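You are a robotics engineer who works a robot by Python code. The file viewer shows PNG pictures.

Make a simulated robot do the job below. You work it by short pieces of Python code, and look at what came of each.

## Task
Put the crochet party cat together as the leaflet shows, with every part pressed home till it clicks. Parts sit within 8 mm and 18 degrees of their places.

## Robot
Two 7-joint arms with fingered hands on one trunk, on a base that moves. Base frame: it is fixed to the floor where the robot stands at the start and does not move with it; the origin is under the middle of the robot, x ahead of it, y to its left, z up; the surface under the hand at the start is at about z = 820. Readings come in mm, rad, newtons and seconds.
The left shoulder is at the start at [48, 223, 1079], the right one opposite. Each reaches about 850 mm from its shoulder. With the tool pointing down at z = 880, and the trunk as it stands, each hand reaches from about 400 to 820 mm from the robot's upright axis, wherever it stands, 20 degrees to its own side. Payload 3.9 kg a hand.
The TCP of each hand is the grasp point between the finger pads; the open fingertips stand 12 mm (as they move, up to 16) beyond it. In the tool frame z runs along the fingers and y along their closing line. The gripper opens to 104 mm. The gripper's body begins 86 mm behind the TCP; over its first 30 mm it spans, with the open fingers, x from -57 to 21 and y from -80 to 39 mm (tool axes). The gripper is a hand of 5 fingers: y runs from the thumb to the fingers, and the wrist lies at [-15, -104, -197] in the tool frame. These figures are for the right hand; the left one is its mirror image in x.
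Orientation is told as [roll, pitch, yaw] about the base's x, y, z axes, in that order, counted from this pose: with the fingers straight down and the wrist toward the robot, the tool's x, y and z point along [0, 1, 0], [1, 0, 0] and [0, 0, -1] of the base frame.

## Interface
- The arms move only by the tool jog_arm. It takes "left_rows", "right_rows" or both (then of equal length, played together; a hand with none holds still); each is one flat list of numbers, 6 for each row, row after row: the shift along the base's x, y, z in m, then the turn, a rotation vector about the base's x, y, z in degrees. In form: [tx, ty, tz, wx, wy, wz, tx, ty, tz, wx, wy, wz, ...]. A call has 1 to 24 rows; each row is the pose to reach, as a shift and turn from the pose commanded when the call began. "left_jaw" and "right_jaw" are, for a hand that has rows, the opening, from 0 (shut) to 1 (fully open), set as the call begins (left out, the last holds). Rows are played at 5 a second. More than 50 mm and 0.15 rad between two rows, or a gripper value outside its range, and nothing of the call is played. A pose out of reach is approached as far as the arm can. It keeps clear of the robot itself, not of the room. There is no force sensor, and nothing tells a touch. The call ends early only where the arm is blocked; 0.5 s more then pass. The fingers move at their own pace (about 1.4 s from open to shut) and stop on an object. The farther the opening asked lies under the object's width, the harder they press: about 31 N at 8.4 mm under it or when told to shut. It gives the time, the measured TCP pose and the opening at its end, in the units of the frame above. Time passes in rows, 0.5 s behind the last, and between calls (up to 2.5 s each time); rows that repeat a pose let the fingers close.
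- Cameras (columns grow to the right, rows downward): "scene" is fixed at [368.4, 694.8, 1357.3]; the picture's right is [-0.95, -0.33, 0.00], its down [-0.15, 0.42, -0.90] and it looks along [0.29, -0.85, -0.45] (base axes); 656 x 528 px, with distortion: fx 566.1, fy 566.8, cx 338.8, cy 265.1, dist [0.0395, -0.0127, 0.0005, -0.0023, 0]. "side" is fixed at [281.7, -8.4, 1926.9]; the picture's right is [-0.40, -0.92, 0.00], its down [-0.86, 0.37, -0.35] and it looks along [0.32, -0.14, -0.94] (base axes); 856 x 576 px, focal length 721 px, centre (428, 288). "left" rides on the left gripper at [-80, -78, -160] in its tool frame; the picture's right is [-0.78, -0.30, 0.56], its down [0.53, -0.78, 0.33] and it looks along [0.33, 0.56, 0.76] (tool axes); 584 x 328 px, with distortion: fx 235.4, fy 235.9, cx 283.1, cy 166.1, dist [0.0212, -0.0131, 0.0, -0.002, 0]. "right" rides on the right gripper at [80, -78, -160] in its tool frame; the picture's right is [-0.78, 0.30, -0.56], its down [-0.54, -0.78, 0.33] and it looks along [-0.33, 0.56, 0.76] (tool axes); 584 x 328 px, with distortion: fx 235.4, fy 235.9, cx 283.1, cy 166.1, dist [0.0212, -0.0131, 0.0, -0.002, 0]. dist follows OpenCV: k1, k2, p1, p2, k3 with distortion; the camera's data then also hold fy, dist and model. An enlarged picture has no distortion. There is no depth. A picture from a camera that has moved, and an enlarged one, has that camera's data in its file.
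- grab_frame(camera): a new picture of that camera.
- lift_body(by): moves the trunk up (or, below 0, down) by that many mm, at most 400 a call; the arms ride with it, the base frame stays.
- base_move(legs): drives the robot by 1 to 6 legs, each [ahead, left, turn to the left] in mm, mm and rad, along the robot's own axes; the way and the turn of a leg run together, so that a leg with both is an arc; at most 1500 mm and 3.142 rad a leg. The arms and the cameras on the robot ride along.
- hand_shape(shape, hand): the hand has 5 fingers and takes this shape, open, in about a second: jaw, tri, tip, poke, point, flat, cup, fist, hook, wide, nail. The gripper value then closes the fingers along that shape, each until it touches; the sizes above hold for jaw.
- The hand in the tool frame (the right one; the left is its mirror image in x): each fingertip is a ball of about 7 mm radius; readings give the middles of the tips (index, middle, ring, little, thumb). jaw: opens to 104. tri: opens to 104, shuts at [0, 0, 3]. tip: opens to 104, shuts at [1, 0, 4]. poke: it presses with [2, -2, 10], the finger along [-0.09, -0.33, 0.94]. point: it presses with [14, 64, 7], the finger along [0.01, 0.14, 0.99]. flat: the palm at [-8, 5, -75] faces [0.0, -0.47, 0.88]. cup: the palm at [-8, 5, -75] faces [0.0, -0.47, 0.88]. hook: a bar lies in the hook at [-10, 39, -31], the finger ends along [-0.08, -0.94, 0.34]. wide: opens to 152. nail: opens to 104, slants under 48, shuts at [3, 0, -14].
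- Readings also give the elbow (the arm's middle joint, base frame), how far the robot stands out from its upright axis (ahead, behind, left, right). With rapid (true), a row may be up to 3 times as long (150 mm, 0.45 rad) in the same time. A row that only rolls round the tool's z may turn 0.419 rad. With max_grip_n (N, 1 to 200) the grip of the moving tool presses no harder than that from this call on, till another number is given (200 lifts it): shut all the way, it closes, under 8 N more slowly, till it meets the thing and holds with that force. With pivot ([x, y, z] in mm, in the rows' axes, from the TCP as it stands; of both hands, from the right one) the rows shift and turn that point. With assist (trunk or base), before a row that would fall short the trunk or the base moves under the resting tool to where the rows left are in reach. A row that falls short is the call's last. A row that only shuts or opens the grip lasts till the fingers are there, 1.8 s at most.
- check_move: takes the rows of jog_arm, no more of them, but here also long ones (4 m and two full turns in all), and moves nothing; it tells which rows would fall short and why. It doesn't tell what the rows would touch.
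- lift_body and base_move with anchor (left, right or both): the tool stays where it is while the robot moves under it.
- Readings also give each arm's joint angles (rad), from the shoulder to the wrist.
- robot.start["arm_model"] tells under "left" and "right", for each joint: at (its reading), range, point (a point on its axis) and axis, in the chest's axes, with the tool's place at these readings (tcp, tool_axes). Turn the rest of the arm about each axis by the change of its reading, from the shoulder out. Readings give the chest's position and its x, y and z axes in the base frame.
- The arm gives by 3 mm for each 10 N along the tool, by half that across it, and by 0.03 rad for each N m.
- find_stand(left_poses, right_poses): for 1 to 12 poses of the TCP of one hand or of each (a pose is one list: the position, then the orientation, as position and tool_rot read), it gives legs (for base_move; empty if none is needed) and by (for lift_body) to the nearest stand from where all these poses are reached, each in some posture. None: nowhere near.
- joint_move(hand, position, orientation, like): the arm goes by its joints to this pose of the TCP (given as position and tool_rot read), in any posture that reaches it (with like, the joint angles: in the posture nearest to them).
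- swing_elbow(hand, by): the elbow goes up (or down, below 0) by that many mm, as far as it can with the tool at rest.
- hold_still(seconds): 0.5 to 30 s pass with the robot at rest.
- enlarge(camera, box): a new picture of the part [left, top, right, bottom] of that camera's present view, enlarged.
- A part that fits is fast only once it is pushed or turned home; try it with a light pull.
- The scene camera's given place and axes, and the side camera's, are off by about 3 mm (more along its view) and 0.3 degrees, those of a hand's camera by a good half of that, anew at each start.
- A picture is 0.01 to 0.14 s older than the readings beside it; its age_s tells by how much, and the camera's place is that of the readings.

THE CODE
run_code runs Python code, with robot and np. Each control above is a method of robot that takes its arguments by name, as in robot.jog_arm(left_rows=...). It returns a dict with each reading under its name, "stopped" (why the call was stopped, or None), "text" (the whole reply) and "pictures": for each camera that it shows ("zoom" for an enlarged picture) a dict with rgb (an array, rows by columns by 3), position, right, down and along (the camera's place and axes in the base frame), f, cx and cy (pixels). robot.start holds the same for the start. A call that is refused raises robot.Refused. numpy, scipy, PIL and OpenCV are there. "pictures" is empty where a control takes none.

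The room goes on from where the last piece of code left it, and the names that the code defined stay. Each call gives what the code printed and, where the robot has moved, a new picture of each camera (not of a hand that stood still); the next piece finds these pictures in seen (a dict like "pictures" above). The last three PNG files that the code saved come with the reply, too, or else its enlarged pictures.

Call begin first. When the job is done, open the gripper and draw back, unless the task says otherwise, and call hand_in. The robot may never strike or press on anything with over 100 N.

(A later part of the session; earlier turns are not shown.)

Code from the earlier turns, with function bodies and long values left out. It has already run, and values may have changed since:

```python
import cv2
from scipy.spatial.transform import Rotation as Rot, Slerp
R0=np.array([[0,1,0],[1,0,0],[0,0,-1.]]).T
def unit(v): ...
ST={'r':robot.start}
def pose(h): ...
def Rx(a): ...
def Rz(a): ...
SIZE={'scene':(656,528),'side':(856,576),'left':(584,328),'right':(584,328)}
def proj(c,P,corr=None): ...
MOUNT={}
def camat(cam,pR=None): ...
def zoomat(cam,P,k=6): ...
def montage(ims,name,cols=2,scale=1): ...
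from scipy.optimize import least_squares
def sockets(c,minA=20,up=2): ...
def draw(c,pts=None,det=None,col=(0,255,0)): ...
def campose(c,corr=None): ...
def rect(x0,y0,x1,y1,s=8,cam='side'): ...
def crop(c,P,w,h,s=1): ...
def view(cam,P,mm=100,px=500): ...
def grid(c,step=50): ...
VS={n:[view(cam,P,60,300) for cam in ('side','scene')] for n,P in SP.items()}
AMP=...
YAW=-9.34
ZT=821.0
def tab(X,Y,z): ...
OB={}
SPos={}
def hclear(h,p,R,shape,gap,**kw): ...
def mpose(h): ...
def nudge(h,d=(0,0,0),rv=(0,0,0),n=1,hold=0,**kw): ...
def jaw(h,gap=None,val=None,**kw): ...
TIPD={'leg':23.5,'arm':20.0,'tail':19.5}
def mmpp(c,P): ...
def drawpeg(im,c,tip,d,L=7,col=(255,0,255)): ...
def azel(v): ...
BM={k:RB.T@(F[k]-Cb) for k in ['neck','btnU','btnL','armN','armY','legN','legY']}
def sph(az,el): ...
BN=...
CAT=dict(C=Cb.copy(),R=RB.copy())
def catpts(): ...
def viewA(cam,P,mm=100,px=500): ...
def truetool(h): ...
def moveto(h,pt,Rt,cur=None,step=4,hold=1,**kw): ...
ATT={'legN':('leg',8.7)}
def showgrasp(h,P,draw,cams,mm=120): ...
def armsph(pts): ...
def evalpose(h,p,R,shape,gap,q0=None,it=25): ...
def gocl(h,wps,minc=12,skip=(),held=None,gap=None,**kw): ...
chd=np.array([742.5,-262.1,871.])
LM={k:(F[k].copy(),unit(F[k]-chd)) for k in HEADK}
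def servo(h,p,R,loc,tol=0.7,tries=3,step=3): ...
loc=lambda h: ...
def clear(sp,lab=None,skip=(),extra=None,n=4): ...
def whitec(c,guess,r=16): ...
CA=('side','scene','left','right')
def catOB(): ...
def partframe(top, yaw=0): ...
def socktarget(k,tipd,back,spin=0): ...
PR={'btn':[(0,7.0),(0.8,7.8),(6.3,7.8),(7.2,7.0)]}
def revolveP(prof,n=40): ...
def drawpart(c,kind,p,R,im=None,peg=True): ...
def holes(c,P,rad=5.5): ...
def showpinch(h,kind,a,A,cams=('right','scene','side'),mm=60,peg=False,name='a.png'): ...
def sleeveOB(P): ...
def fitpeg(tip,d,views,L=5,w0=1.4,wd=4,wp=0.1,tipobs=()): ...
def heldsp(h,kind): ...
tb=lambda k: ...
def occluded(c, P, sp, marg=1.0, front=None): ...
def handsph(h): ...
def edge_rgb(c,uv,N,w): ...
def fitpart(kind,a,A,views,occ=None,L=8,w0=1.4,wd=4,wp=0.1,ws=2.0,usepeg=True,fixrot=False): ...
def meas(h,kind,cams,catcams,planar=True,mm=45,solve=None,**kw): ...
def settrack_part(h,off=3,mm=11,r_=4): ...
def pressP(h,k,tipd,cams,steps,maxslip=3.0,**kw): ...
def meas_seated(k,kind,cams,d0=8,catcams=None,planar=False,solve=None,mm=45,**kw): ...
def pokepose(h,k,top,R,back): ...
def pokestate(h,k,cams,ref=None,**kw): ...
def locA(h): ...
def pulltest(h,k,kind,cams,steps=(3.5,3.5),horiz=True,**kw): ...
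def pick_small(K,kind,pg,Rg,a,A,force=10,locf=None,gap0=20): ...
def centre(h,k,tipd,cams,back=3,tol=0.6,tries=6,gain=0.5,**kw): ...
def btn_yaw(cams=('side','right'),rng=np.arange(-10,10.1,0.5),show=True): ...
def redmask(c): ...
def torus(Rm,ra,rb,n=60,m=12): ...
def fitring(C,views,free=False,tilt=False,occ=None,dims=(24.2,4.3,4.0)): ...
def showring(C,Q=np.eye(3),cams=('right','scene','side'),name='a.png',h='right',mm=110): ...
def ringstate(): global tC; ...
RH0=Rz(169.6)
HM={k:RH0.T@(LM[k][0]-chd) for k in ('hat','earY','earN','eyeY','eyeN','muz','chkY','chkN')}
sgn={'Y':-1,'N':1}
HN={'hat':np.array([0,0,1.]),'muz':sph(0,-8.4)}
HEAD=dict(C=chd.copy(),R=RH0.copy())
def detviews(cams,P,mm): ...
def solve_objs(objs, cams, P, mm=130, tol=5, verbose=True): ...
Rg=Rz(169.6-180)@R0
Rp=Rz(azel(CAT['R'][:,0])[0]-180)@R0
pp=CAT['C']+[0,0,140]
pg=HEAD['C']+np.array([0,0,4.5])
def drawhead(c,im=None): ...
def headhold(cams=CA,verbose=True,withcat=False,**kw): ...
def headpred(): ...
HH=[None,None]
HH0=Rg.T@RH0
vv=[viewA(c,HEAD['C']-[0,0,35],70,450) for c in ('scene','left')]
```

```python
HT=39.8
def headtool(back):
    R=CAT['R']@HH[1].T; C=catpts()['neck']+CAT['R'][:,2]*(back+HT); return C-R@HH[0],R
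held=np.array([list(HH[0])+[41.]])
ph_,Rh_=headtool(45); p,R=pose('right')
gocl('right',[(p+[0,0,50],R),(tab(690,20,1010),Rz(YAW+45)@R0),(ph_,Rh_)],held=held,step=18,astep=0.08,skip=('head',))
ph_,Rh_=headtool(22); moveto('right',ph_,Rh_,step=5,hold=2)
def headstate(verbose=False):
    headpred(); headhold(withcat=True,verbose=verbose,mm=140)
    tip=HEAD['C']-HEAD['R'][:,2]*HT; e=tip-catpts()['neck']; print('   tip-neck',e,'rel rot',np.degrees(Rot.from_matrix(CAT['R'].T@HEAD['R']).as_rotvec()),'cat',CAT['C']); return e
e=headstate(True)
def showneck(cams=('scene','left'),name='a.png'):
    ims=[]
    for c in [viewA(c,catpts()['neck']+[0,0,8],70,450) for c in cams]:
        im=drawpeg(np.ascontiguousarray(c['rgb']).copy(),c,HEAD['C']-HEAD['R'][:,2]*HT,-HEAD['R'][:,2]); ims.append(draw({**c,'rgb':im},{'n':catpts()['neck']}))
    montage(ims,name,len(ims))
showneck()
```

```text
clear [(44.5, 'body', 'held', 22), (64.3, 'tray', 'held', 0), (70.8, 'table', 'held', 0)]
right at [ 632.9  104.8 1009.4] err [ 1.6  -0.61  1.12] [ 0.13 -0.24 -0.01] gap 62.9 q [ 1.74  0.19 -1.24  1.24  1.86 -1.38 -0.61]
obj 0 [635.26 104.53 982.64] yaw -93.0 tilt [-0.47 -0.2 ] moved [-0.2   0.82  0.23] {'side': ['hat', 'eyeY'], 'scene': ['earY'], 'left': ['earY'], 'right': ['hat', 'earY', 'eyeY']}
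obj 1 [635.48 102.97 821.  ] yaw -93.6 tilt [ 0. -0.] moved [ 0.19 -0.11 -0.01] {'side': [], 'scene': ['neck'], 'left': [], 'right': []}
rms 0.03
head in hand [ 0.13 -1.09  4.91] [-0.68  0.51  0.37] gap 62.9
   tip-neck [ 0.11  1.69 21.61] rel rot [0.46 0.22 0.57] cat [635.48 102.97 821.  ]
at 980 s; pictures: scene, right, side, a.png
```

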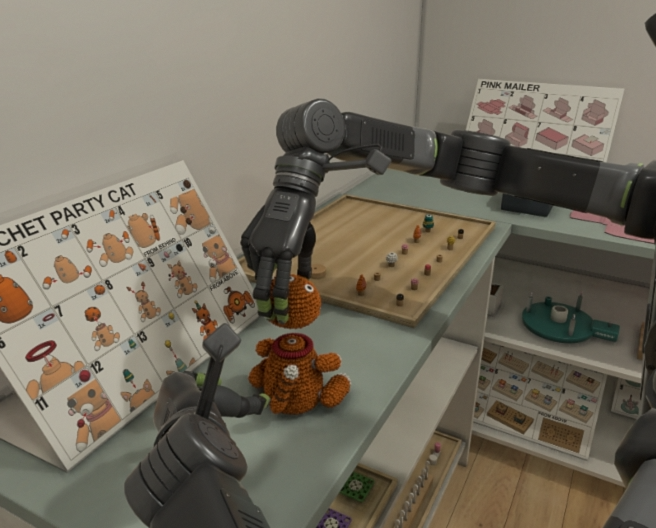

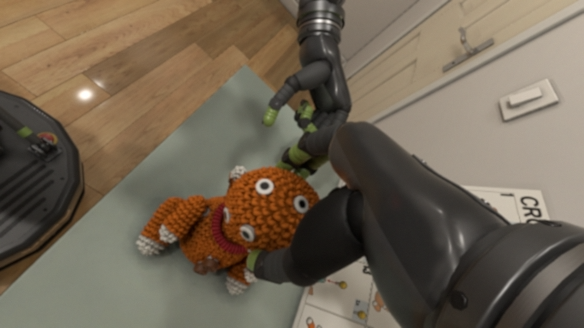

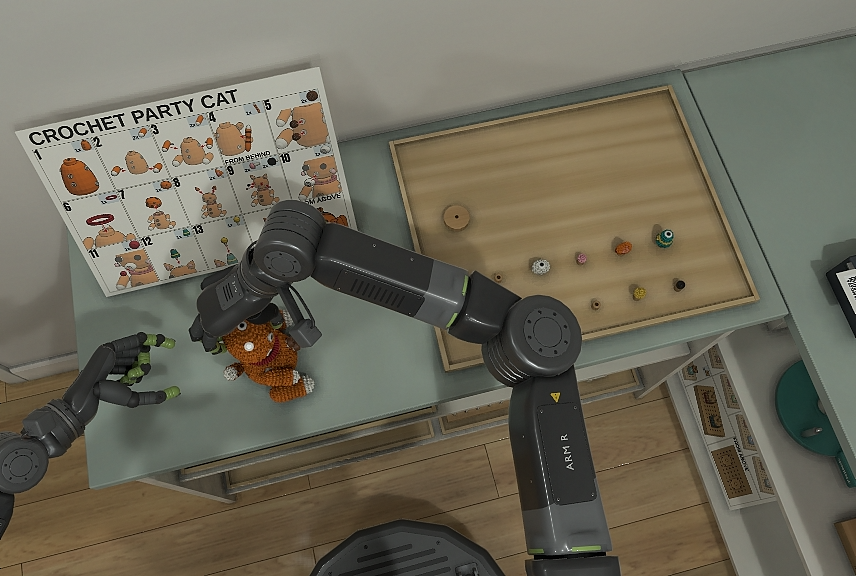

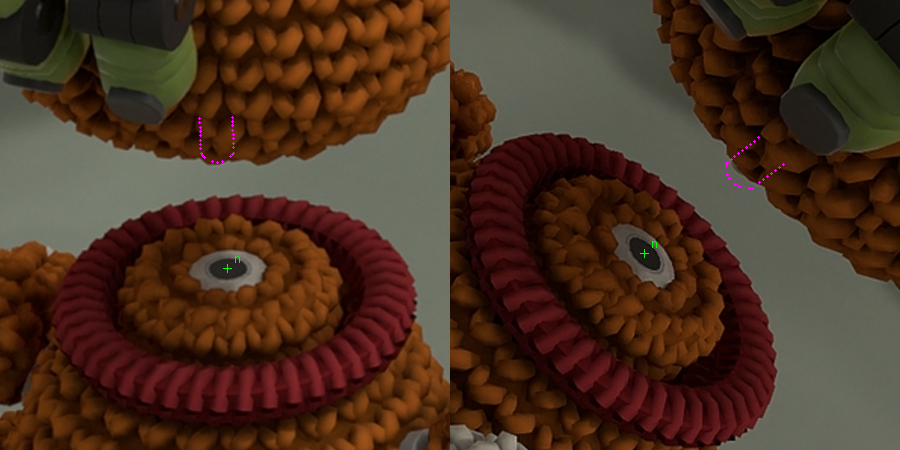

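```python
CAT['C']=np.array([635.33,103.03,821.0]); CATC0=CAT['C'].copy()
def headstate(verbose=False):
    headpred(); headhold(withcat=False,verbose=verbose,mm=130)
    tip=HEAD['C']-HEAD['R'][:,2]*HT; e=tip-catpts()['neck']; print('   tip-neck',e,'rel rot',np.degrees(Rot.from_matrix(CAT['R'].T@HEAD['R']).as_rotvec())); return e
nudge('right',np.array([0,0,9])-e*[0.8,0.8,1],n=4,hold=2); e=headstate()
nudge('right',np.array([0,0,3])-e*[0.6,0.6,1],n=3,hold=2); e=headstate()
for i in range(5):
    if np.linalg.norm(e[:2])<0.5: break
    nudge('right',(np.array([0,0,3])-e)*0.5,hold=2); e=headstate()
ref=[view(c,CAT['C']+[0,0,50],140,400) for c in ('scene','left')]
if np.linalg.norm(e[:2])<0.8:
    for d_ in (e[2],2,2):
        nudge('right',(0,0,-d_),n=2,hold=2); e=headstate()
now=[view(c,CAT['C']+[0,0,50],140,400) for c in ('scene','left')]
montage(ref+now,'a.png',4)
```

```text
head in hand [ 0.13 -1.03  5.  ] [-0.66  0.57  0.28] gap 62.9
   tip-neck [-0.11  0.51  9.14] rel rot [0.37 0.22 0.64]
head in hand [-1.16 -1.23  5.09] [ 0.13 -1.65 -0.21] gap 63.0
   tip-neck [ 0.87 -1.1   4.16] rel rot [ 2.56 -0.57  1.15]
head in hand [-1.45 -1.57  5.29] [ 0.86 -2.33  1.19] gap 62.7
   tip-neck [ 1.54 -1.69  3.34] rel rot [ 3.37 -1.27 -0.17]
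head in hand [-1.03 -1.75  4.76] [ 0.33 -1.36  2.58] gap 62.2
   tip-neck [0.07 0.26 2.88] rel rot [ 2.24 -0.88 -1.56]
head in hand [-0.6  -1.18  4.89] [-0.27  0.29  1.37] gap 61.8
   tip-neck [-1.79  0.63 -0.59] rel rot [ 0.59 -0.14 -0.44]
head in hand [-1.2  -1.38  4.72] [-0.09 -0.79  1.39] gap 61.8
   tip-neck [ 0.42  0.27 -1.8 ] rel rot [ 1.76 -0.35 -0.46]
head in hand [-0.83 -1.33  4.55] [-0.41 -0.58  0.36] gap 61.7
   tip-neck [ 0.04  0.92 -5.05] rel rot [ 1.42 -0.12  0.59]
at 986 s; pictures: scene, right, side, a.png
```

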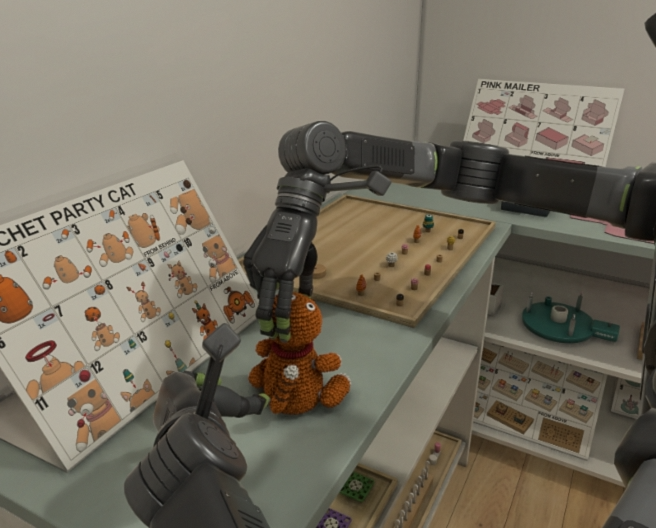

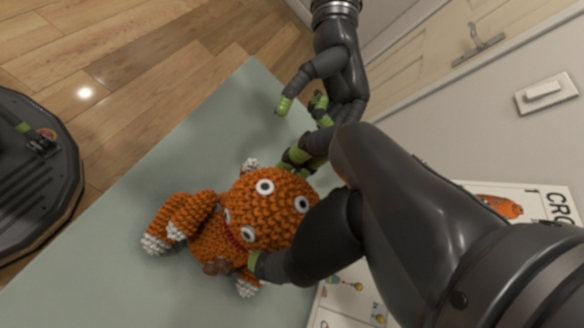

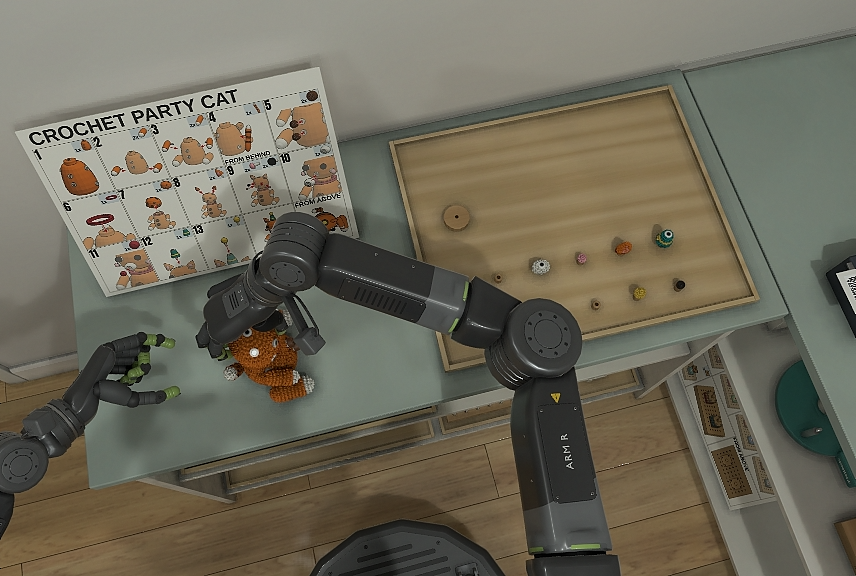

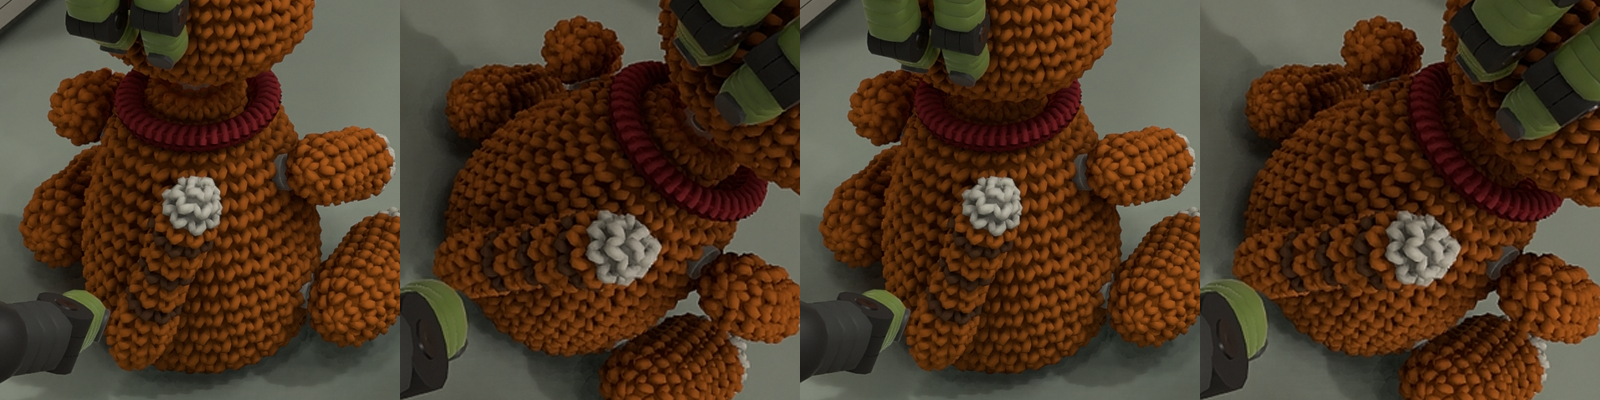

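```python
jaw('right',gap=48,max_grip_n=17)
tot=0
for d_ in (2,2,2,2,2):
    nudge('right',(0,0,-d_),n=2,hold=2); tot+=d_; print(tot,end=' '); e=headstate()
nudge('right',(0,0,6),n=3,hold=2); e=headstate()
ref=[view(c,CAT['C']+[0,0,50],140,400) for c in ('scene','left')]
nudge('right',(0,0,5),n=3,hold=2); e=headstate()
now=[view(c,CAT['C']+[0,0,50],140,400) for c in ('scene','left')]
def imshift(c0,c1,P,mm=30):
    uv=proj(c0,P); m=mmpp(c0,P); w=int(mm/m/2); s=int(12/m); x,y=int(uv[0]),int(uv[1])
    g0=c0['rgb'][...,0].astype(np.float32); g1=c1['rgb'][...,0].astype(np.float32)
    y0=max(0,y-w-s); x0=max(0,x-w-s); r_=cv2.matchTemplate(g1[y0:y+w+s,x0:x+w+s],g0[y-w:y+w,x-w:x+w],cv2.TM_CCOEFF_NORMED)
    j,i=np.unravel_index(r_.argmax(),r_.shape); return np.array([x0+i-(x-w),y0+j-(y-w)])*m,r_.max()
print('body shift in scene (mm, right/down)',imshift(ref[0],now[0],CAT['C']+CAT['R']@[-35,0,45]))
montage(ref+now,'a.png',4)
```

```text
right gap 61.5 [[9.3, 36.7, 4.5], [-9.4, 37.8, 3.1], [-25.3, -4.1, -65.9], [-37.4, -5.7, -69.9], [-0.7, -40.7, 2.9]]
2 head in hand [-1.26 -1.36  4.86] [-0.07 -0.26  0.86] gap 61.5
   tip-neck [ 0.72  0.05 -5.98] rel rot [ 1.18 -0.39 -0.  ]
4 head in hand [-0.7  -1.1   4.74] [-0.55  0.79  0.29] gap 61.5
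   tip-neck [-0.05  0.93 -7.87] rel rot [0.07 0.04 0.62]
6 head in hand [-0.46 -1.35  4.73] [-0.32  0.32  1.44] gap 61.5
   tip-neck [ 0.17  1.01 -9.37] rel rot [ 0.67 -0.2  -0.56]
8 head in hand [-0.58 -1.45  4.43] [-0.36  0.45  1.67] gap 61.5
   tip-neck [ 0.3   1.02 -9.46] rel rot [ 0.57  0.13 -0.74]
10 head in hand [-0.9  -1.54  3.95] [-0.44  0.48  1.62] gap 61.5
   tip-neck [ 0.65  0.45 -9.  ] rel rot [ 0.64  0.2  -0.85]
head in hand [-1.51 -1.63  5.3 ] [-0.   -0.68  2.21] gap 61.5
   tip-neck [ 0.59 -1.12 -8.29] rel rot [ 1.61 -0.39 -1.19]
head in hand [-1.86 -1.4   4.96] [-0.24 -0.63  1.52] gap 60.1
   tip-neck [ 0.82  0.11 -3.88] rel rot [ 1.54 -0.23 -0.58]
body shift in scene (mm, right/down) (array([ 0.34, -3.04]), np.float32(0.9490864))
at 994 s; pictures: scene, side, a.png
```

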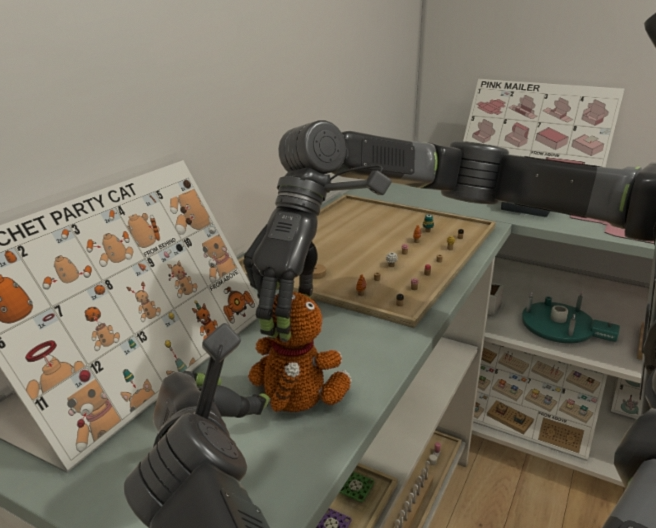

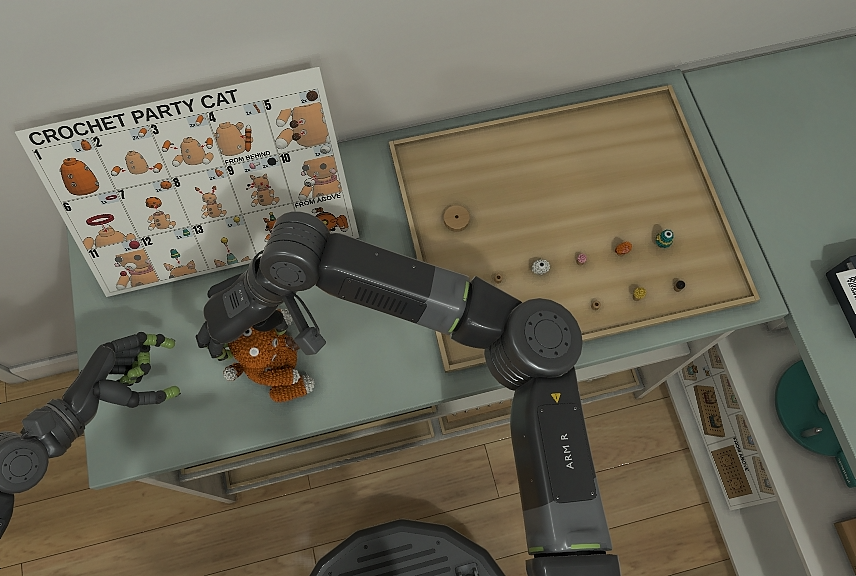

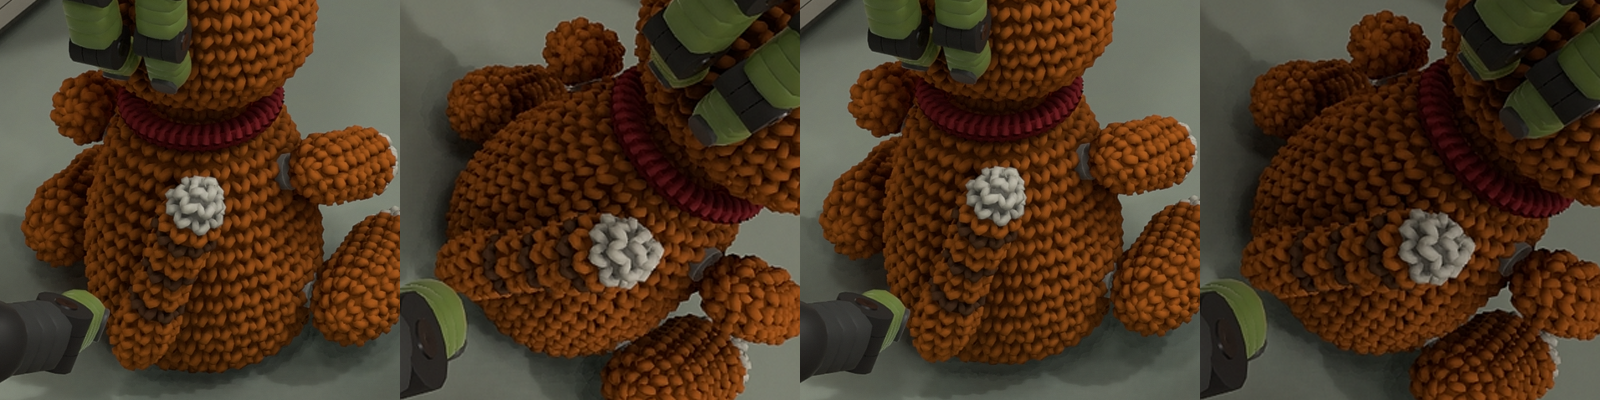

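```python
HC=np.array([0,0,100.2-9.0+HT])
print(AMP['right']['rng'])
for D in (-15,0,15):
    Rc=Rz(YAW-90+D); C=np.r_[CATC0[:2],ZT]; out=[]
    for k in ('eyeY','eyeN','chkY','chkN','muz'):
        n=Rc@HN[k]; s=C+Rc@(HC+HM[k]); az,el=azel(-n)
        R=Rz(az-90)@Rx(90+el-32)@R0
        q,e,m,pts=evalpose('right',s+n*5,R,'tip',15); out.append((k,round(e,1),round(m,2),q[4:].round(1)))
    print(D,out)
    for lean in (50,65,80):
        R=Rz(YAW+D)@Rx(-lean)@R0; q,e,m,pts=evalpose('left',C+HC,R,'tri',80); print('    left',lean,round(e,1),round(m,2),q.round(1),clear(armsph(pts),n=1))
```

```text
[[-1.15  2.97]
 [-0.4   2.57]
 [-2.57  2.57]
 [ 0.03  2.51]
 [-2.86  2.86]
 [-2.01  2.01]
 [-3.    3.  ]]
-15 [('eyeY', np.float64(0.5), np.float64(0.19), array([ 0.4, -1.8,  2.6])), ('eyeN', np.float64(0.0), np.float64(0.65), array([ 1.1, -0.8,  1.4])), ('chkY', np.float64(0.3), np.float64(0.17), array([-1. , -1.7,  2.1])), ('chkN', np.float64(0.0), np.float64(0.81), array([ 1.9, -1. ,  0.3])), ('muz', np.float64(0.0), np.float64(0.35), array([ 0.3, -1. ,  2. ]))]
    left 50 0.0 0.65 [ 1.3  0.9 -1.1  1.9  1.6 -0.8  0.8] [(151.5, 'body', '')]
    left 65 0.0 0.71 [ 1.1  0.9 -1.   1.8  1.9 -0.6  0.6] [(134.5, 'table', '')]
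    left 80 0.0 0.77 [ 0.8  0.8 -0.7  1.7  2.  -0.7  0.5] [(82.9, 'table', '')]
0 [('eyeY', np.float64(0.0), np.float64(0.3), array([ 0.3, -1.5,  2.2])), ('eyeN', np.float64(0.0), np.float64(0.89), array([ 1.6, -0.8,  0.7])), ('chkY', np.float64(0.0), np.float64(0.3), array([-0.7, -1.5,  1.9])), ('chkN', np.float64(0.0), np.float64(0.6), array([ 2. , -1.4, -0. ])), ('muz', np.float64(0.0), np.float64(0.51), array([ 0.7, -0.6,  1.7]))]
    left 50 0.0 0.46 [ 1.3  0.9 -1.2  2.1  1.1 -0.8  1.4] [(150.3, 'body', '')]
    left 65 0.0 0.49 [ 1.1  1.  -1.1  2.   1.2 -0.5  1.4] [(135.0, 'body', '')]
    left 80 0.0 0.55 [ 1.   1.  -1.1  2.   1.5 -0.2  1.2] [(105.5, 'table', '')]
15 [('eyeY', np.float64(0.0), np.float64(0.38), array([ 0.6, -1.2,  1.9])), ('eyeN', np.float64(0.0), np.float64(0.81), array([ 1.9, -1.1,  0.3])), ('chkY', np.float64(0.0), np.float64(0.25), array([-0.2, -1.5,  2.1])), ('chkN', np.float64(13.3), np.float64(0.0), array([ 2.3, -1.8, -0.5])), ('muz', np.float64(0.0), np.float64(0.75), array([ 1.5, -0.5,  1. ]))]
    left 50 0.0 0.32 [ 1.2  0.9 -1.1  2.2  0.7 -1.   1.9] [(152.7, 'body', '')]
    left 65 0.0 0.32 [ 0.9  0.9 -0.9  2.2  0.6 -0.8  2. ] [(136.9, 'body', '')]
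    left 80 0.0 0.36 [ 0.6  0.8 -0.6  2.2  0.5 -0.5  1.9] [(102.6, 'table', '')]
at 994 s; pictures: none, as the robot has not moved
```

```python
nudge('right',(0,0,-5.5),n=4,hold=3); e=headstate()
jaw('right',gap=72); jaw('right',gap=90)
nudge('right',(0,0,60),n=8)
gocl('right',[(tab(600,60,1030),Rz(YAW+20)@Rx(25)@R0)],step=20,astep=0.1,minc=5)
solve_objs([(HEAD,HM,HN,3,60)],CA,HEAD['C'],130)
CAT['C']=np.r_[HEAD['C'][:2],ZT]; btn_yaw()
print(CAT['R'].T@(HEAD['C']-CAT['C']),np.degrees(Rot.from_matrix(CAT['R'].T@HEAD['R']).as_rotvec()))
# ellipse check of the socket normals
for c,j,k,uv,m in ST['obs']:
    d=min(c['det'],key=lambda d:np.linalg.norm(d[0]-uv)); P=HEAD['C']+HEAD['R']@HM[k]
    print(c['name'],k,'seen',np.degrees(np.arccos(min(1,d[2]/d[1]))).round(1),'model',np.degrees(np.arccos((HEAD['R']@HN[k])@unit(campose(c)[0]-P))).round(1),end=' | ')
```

```text
head in hand [-1.81 -1.68  5.25] [ 0.51 -0.35  1.58] gap 60.1
   tip-neck [ 1.61  0.97 -8.32] rel rot [ 1.26 -0.91 -0.67]
right gap 72.4 [[9.1, 42.8, 3.8], [-9.2, 43.6, 4.7], [-25.4, -7.3, -60.3], [-35.5, -7.6, -65.0], [0.5, -44.8, 2.9]]
right gap 88.8 [[9.0, 51.9, 3.4], [-8.4, 51.8, 3.9], [-25.4, -7.1, -55.7], [-36.4, -7.8, -62.4], [0.4, -52.5, 3.3]]
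clear [(89.6, 'body', 'itip', 0), (109.8, 'other', 'mtip', 0), (186.7, 'table', 'ttip', 0)]
right at [ 603.1  -39.4 1029.2] err [-1.32  1.23  0.8 ] [-0.02  0.23  0.06] gap 89.0 q [ 1.79  0.82 -1.34  1.89  1.54 -1.1   0.93]
obj 0 [635.64 104.82 951.6 ] yaw -93.3 tilt [ 0.07 -0.2 ] moved [-0.47  0.13 -1.09] {'side': ['hat', 'earN', 'eyeY'], 'scene': ['hat', 'earY'], 'left': ['hat', 'earY'], 'right': ['hat', 'earN', 'eyeN', 'muz']}
rms 0.04
yaw corr 0.5 1.738439115893501 [-93.1  -0. ]
[ -0.   -0.  130.6] [-0.08  0.2  -0.19]
side hat seen 22.5 model 21.6 | side earN seen 52.0 model 53.1 | side eyeY seen 69.9 model 70.3 | scene hat seen 59.6 model 60.4 | scene earY seen 52.1 model 51.2 | left hat seen 69.5 model 70.1 | left earY seen 62.5 model 68.4 | right hat seen 44.5 model 40.9 | right earN seen 67.0 model 65.6 | right eyeN seen 67.6 model 71.7 | right muz seen 73.3 model 74.0 |
at 1003 s; pictures: scene, right, side, b.png
```

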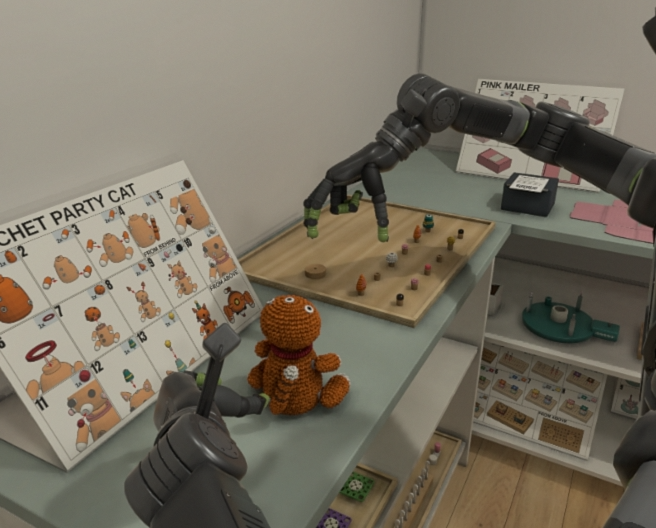

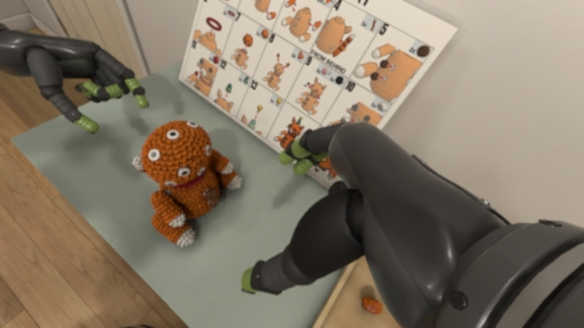

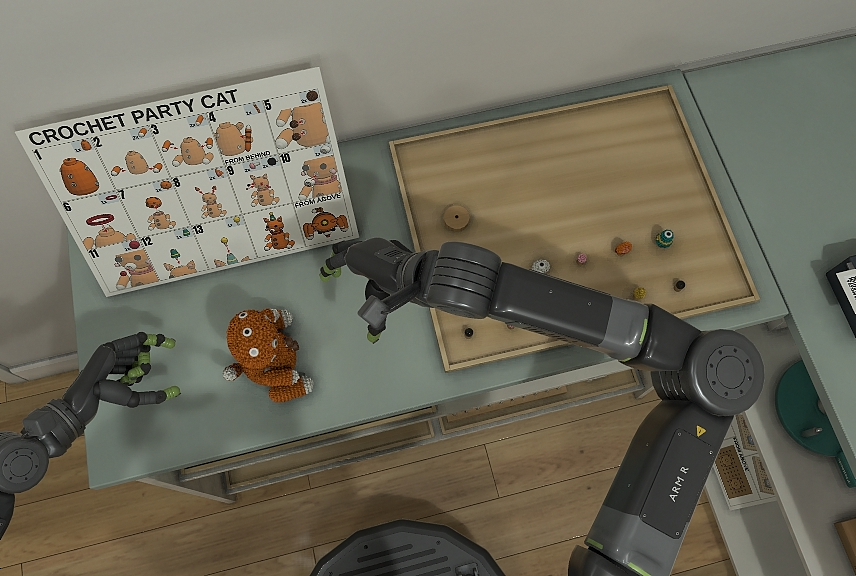

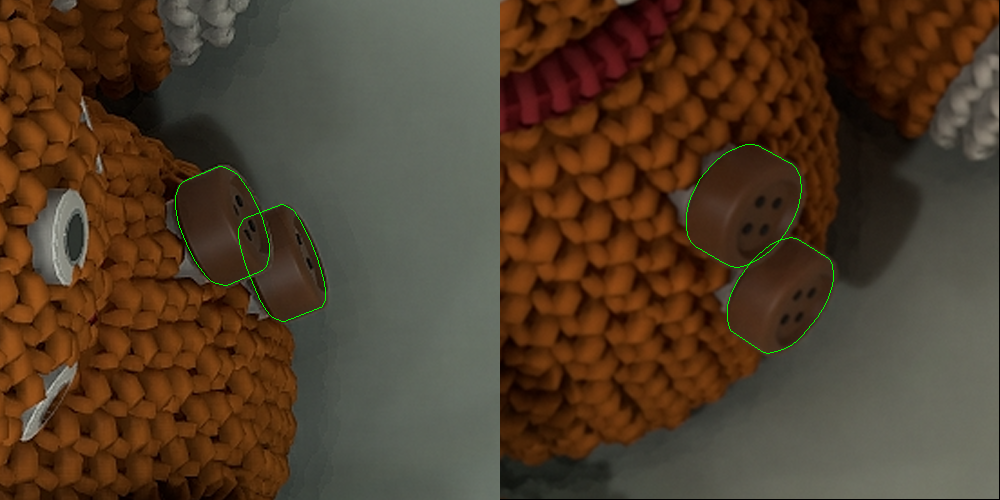

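```python
CAT['R']=Rz(azel(HEAD['R'][:,0])[0]); HC=np.array([0,0,130.6])
for k in HM: BM[k]=HC+HM[k]; BN[k]=HN[k]
OPEN=list(HM)
def solve_cat(cams=CA,planar=False,verbose=True,update=True,tol=5,**kw):
    old=dict(CAT)
    solve_objs([(CAT,{k:BM[k] for k in OPEN},BN,*(('table',150) if planar else (3,np.array([25,25,100]))))],cams,CAT['C']+CAT['R']@(HC+[5,0,10]),kw.get('mm',115),tol=tol,verbose=verbose)
    out=CAT['C'],CAT['R']
    if not update: CAT.update(old)
    return out
hs=[]
for az in range(0,360,15):
    for el in (-60,-45,-30,-15,0,15,30,45,60,75):
        if abs(el)>50 and az%30: continue
        v=sph(az,el); hs.append(list(HC+[0,0,0.5]+v*np.array([35-8,41-8,34.5-8]))+[8])
hs.append(list(HC+[0,0,27])+[8]); ATT['head']=('sph',hs); catOB(); OB['stand']=OB.pop('head')
solve_cat(CA,planar=True)
cells={8:(2,1),9:(3,1),10:(4,1),11:(0,2),12:(1,2),13:(2,2)}
montage([rect(6+i*80.5,34+j*84,6+i*80.5+86,34+j*84+92,7,cam='scene' if i<2 else 'side') for i,j in cells.values()],'a.png',3)
vs=[view(c,SPos[k]-[0,0,18],60,450) for k in ('earA','earB') for c in ('side','scene','left')]
montage([grid(c) for c in vs],'b.png',3)
```

```text
obj 0 [635.67 104.72 821.01] yaw -93.4 tilt [ 0. -0.] moved [ 0.02 -0.1   0.01] {'side': ['hat', 'earN', 'eyeY'], 'scene': ['hat', 'earY'], 'left': ['hat', 'earY'], 'right': ['hat', 'earN', 'eyeY', 'eyeN', 'muz']}
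rms 0.04
at 1003 s; pictures: a.png, b.png
```

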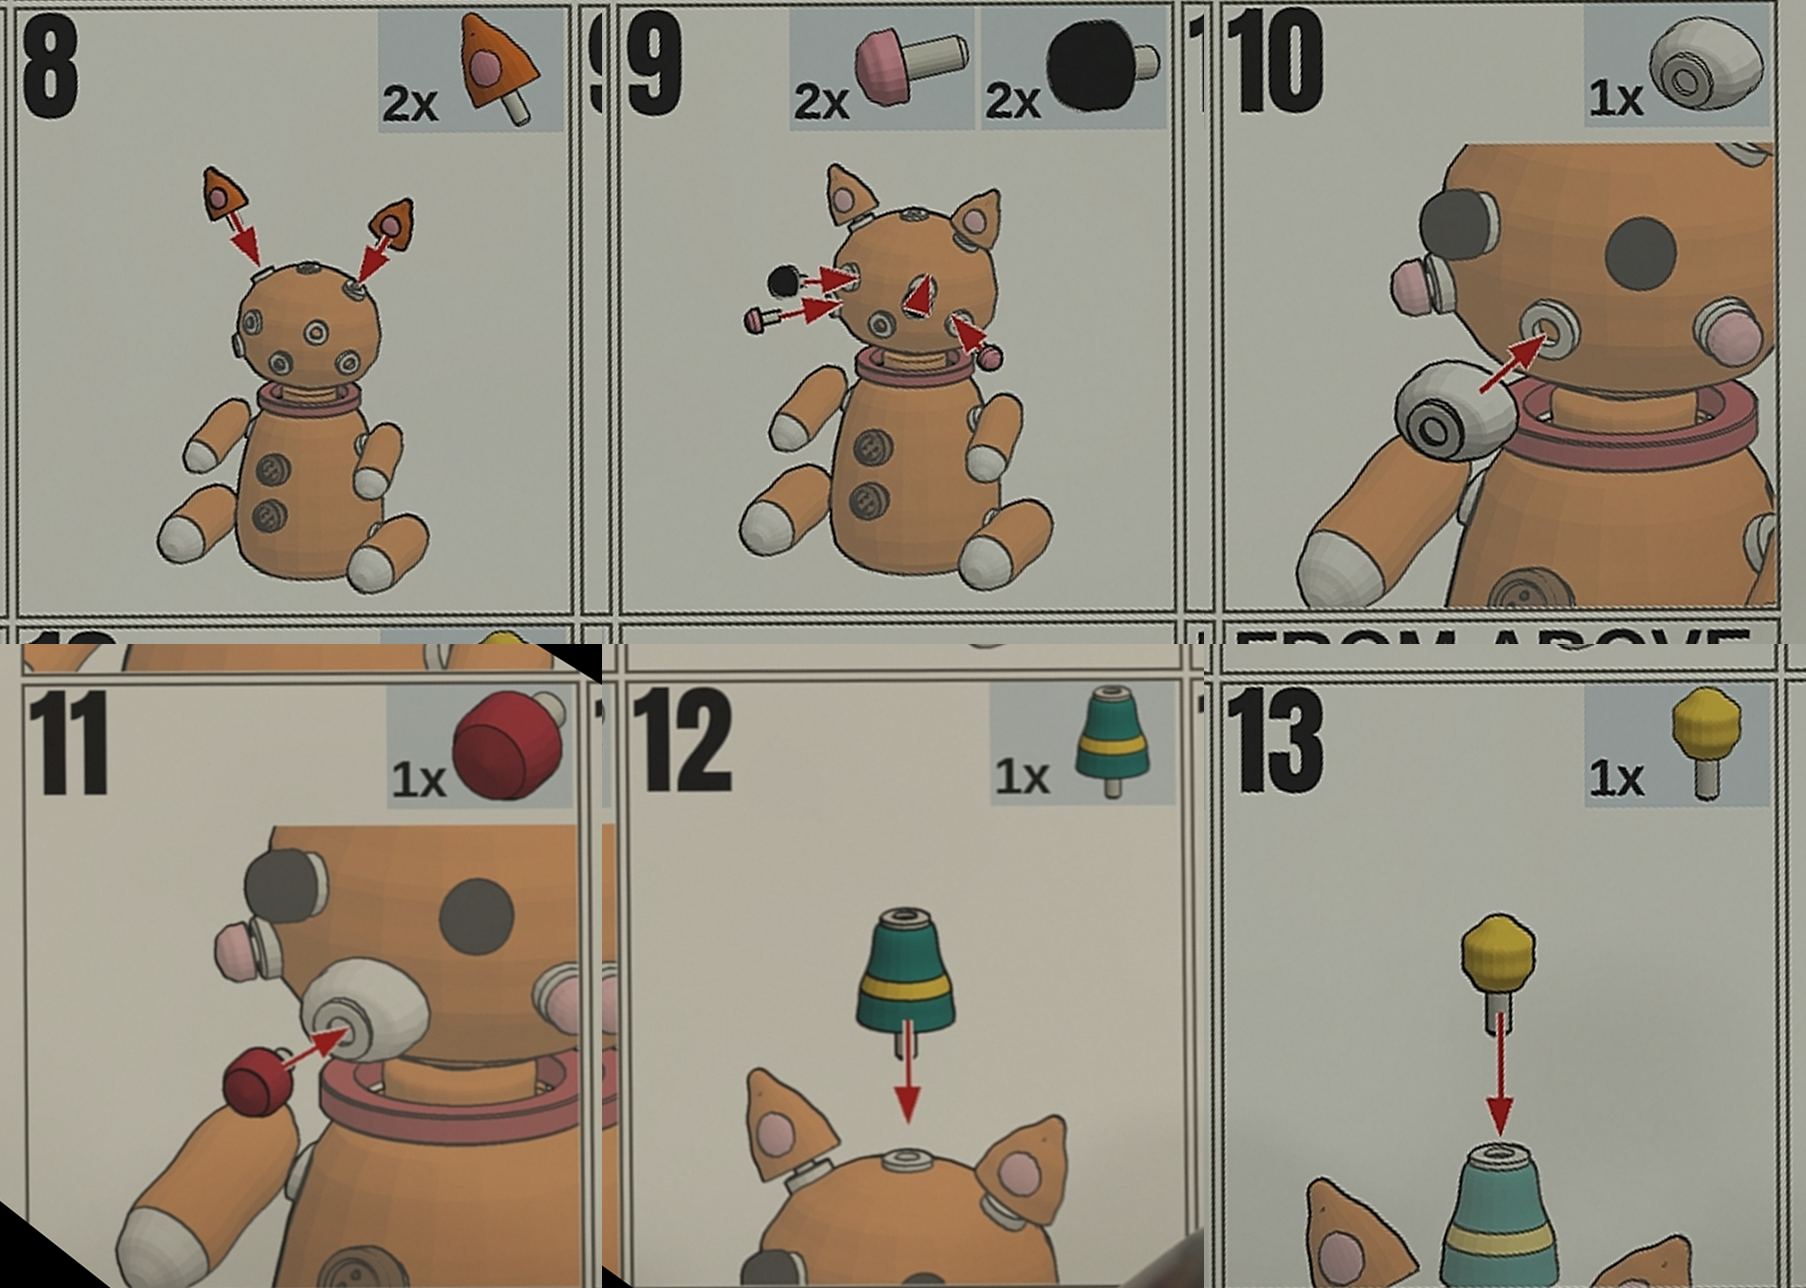

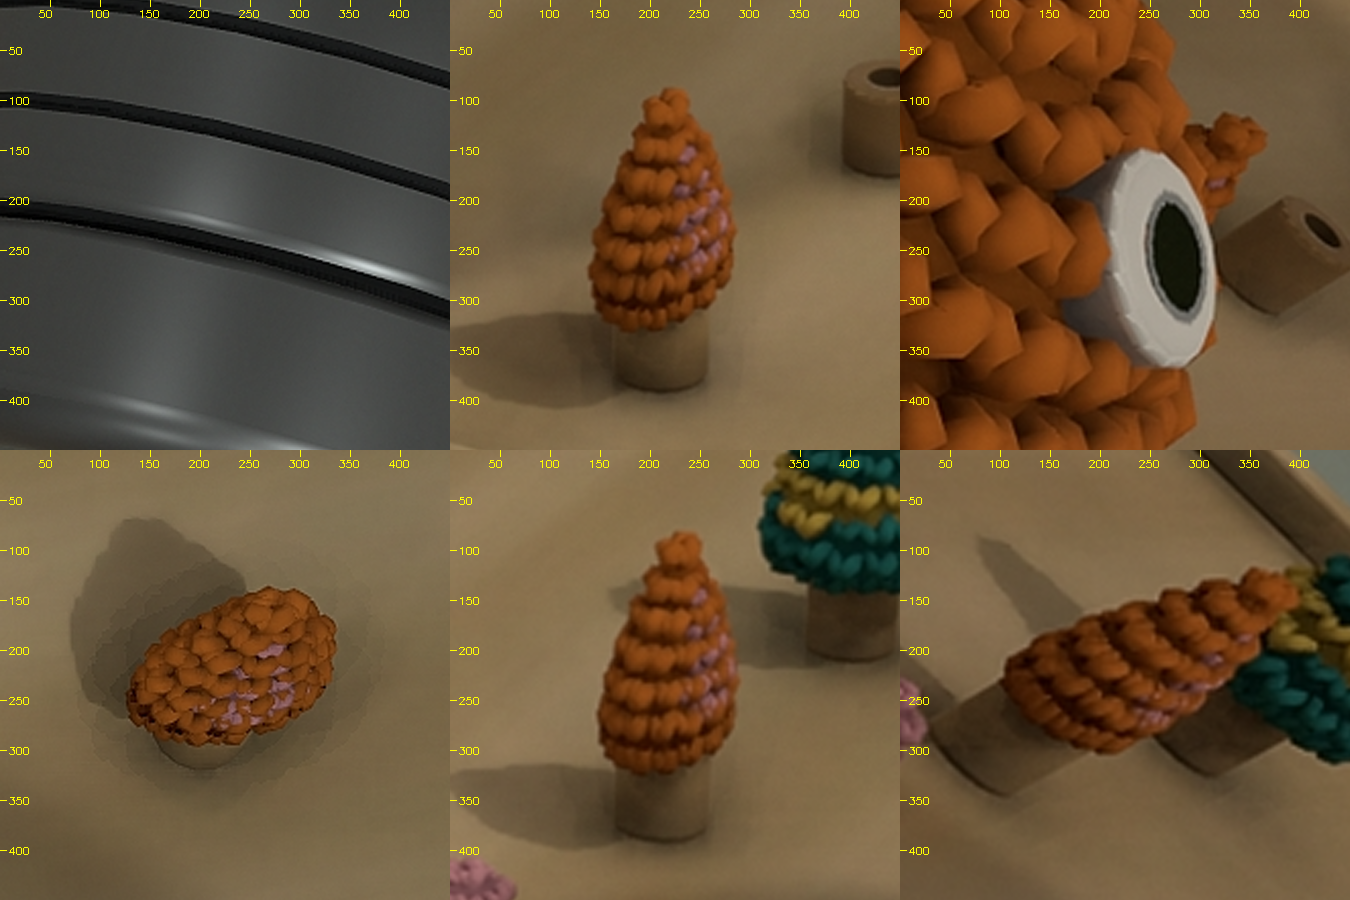

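```python
print(type(VS),list(VS.keys()) if hasattr(VS,'keys') else len(VS))
known={'btnA':(1,0),'muz':(2,0),'hat':(5,0),'nose':(2,1),'btnB':(3,1)}
Am=np.array([[1,i,j] for i,j in known.values()]); co=np.linalg.lstsq(Am,np.array([SPos[k][:2] for k in known]),rcond=None)[0]; print(co,Am@co-np.array([SPos[k][:2] for k in known]))
slots={'earA':(0,0),'chkA':(3,0),'earB':(4,0),'eyeA':(0,1),'chkB':(1,1),'pom':(4,1),'eyeB':(5,1),'muz':(2,0),'hat':(5,0),'nose':(2,1)}
BP={k:np.r_[np.array([1,i,j])@co,841.] for k,(i,j) in slots.items()}
for k in BP: print(k,BP[k][:2]-SPos[k][:2],end=' ')
PR.update(ear=[(-31,1.5,1.5),(-28,3.5,3),(-22,7,5.3),(-15,10.5,7.5),(-8,13.3,9),(-3,14,9),(0,11,7)],
 eye=[(-10.3,1),(-9.5,3.5),(-7.5,5.8),(-5,6.75),(0,6.75)],chk=[(-9,2),(-7.5,5),(-4.5,7),(-1.5,7),(0,5.5)],
 muz=[(-15.4,6.5),(-13.5,10,8),(-10,13,10.5),(-5,14.5,11.5),(-1,13,10.5),(1,9,8)],nose=[(-8,4),(-7,5.3),(-4,6.25),(-1,6),(0,5)],
 hat=[(-28.2,6.5),(-24,8.5),(-14,11),(-3,13.5),(0,12.5)],pom=[(-19,1),(-17,5.5),(-13,8.5),(-9,9),(-4,7.5),(-1,4)])
for k in ('ear','eye','chk','muz','nose','hat','pom'): TIPD[k]=9.3
kindof=lambda k:k[:3] if k[:3] in('ear','eye','chk') else k
TRY=169.6-180-YAW
ims=[]
for k in BP:
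    a,A=partframe(BP[k],TRY)
    for cam in ('side','scene'):
        c=view(cam,a+[0,0,10],50,300)
        if k in VS and cam=='side':
            c=[v for v in VS[k] if v['name']==cam][0]; w=int(50/mmpp(c,a)); c=crop(c,a+[0,0,10],w,w,300/w)
        ims.append(drawpart(c,kindof(k),a,A,peg=False))
montage(ims,'a.png',6)
```

```text
<class 'dict'> ['earA', 'btnA', 'muz', 'chkA', 'earB', 'hat', 'eyeA', 'chkB', 'nose', 'btnB', 'pom', 'eyeB', 'collar']
[[ 629.58 -211.05]
 [ -12.53  -68.93]
 [ -78.91   14.58]] [[-0.03  0.14]
 [ 0.03 -0.14]
 [-0.    0.  ]
 [ 0.03 -0.13]
 [-0.03  0.13]]
earA [ 2.18 -1.15] chkA [ 0.39 -0.59] earB [ 1.26 -2.98] eyeA [ 0.62 -0.22] chkB [ 0.42 -0.35] pom [-0.01 -0.11] eyeB [ 0.63 -1.23] muz [ 0.03 -0.14] hat [-0.  0.] nose [ 0.03 -0.13]
at 1003 s; pictures: a.png
```

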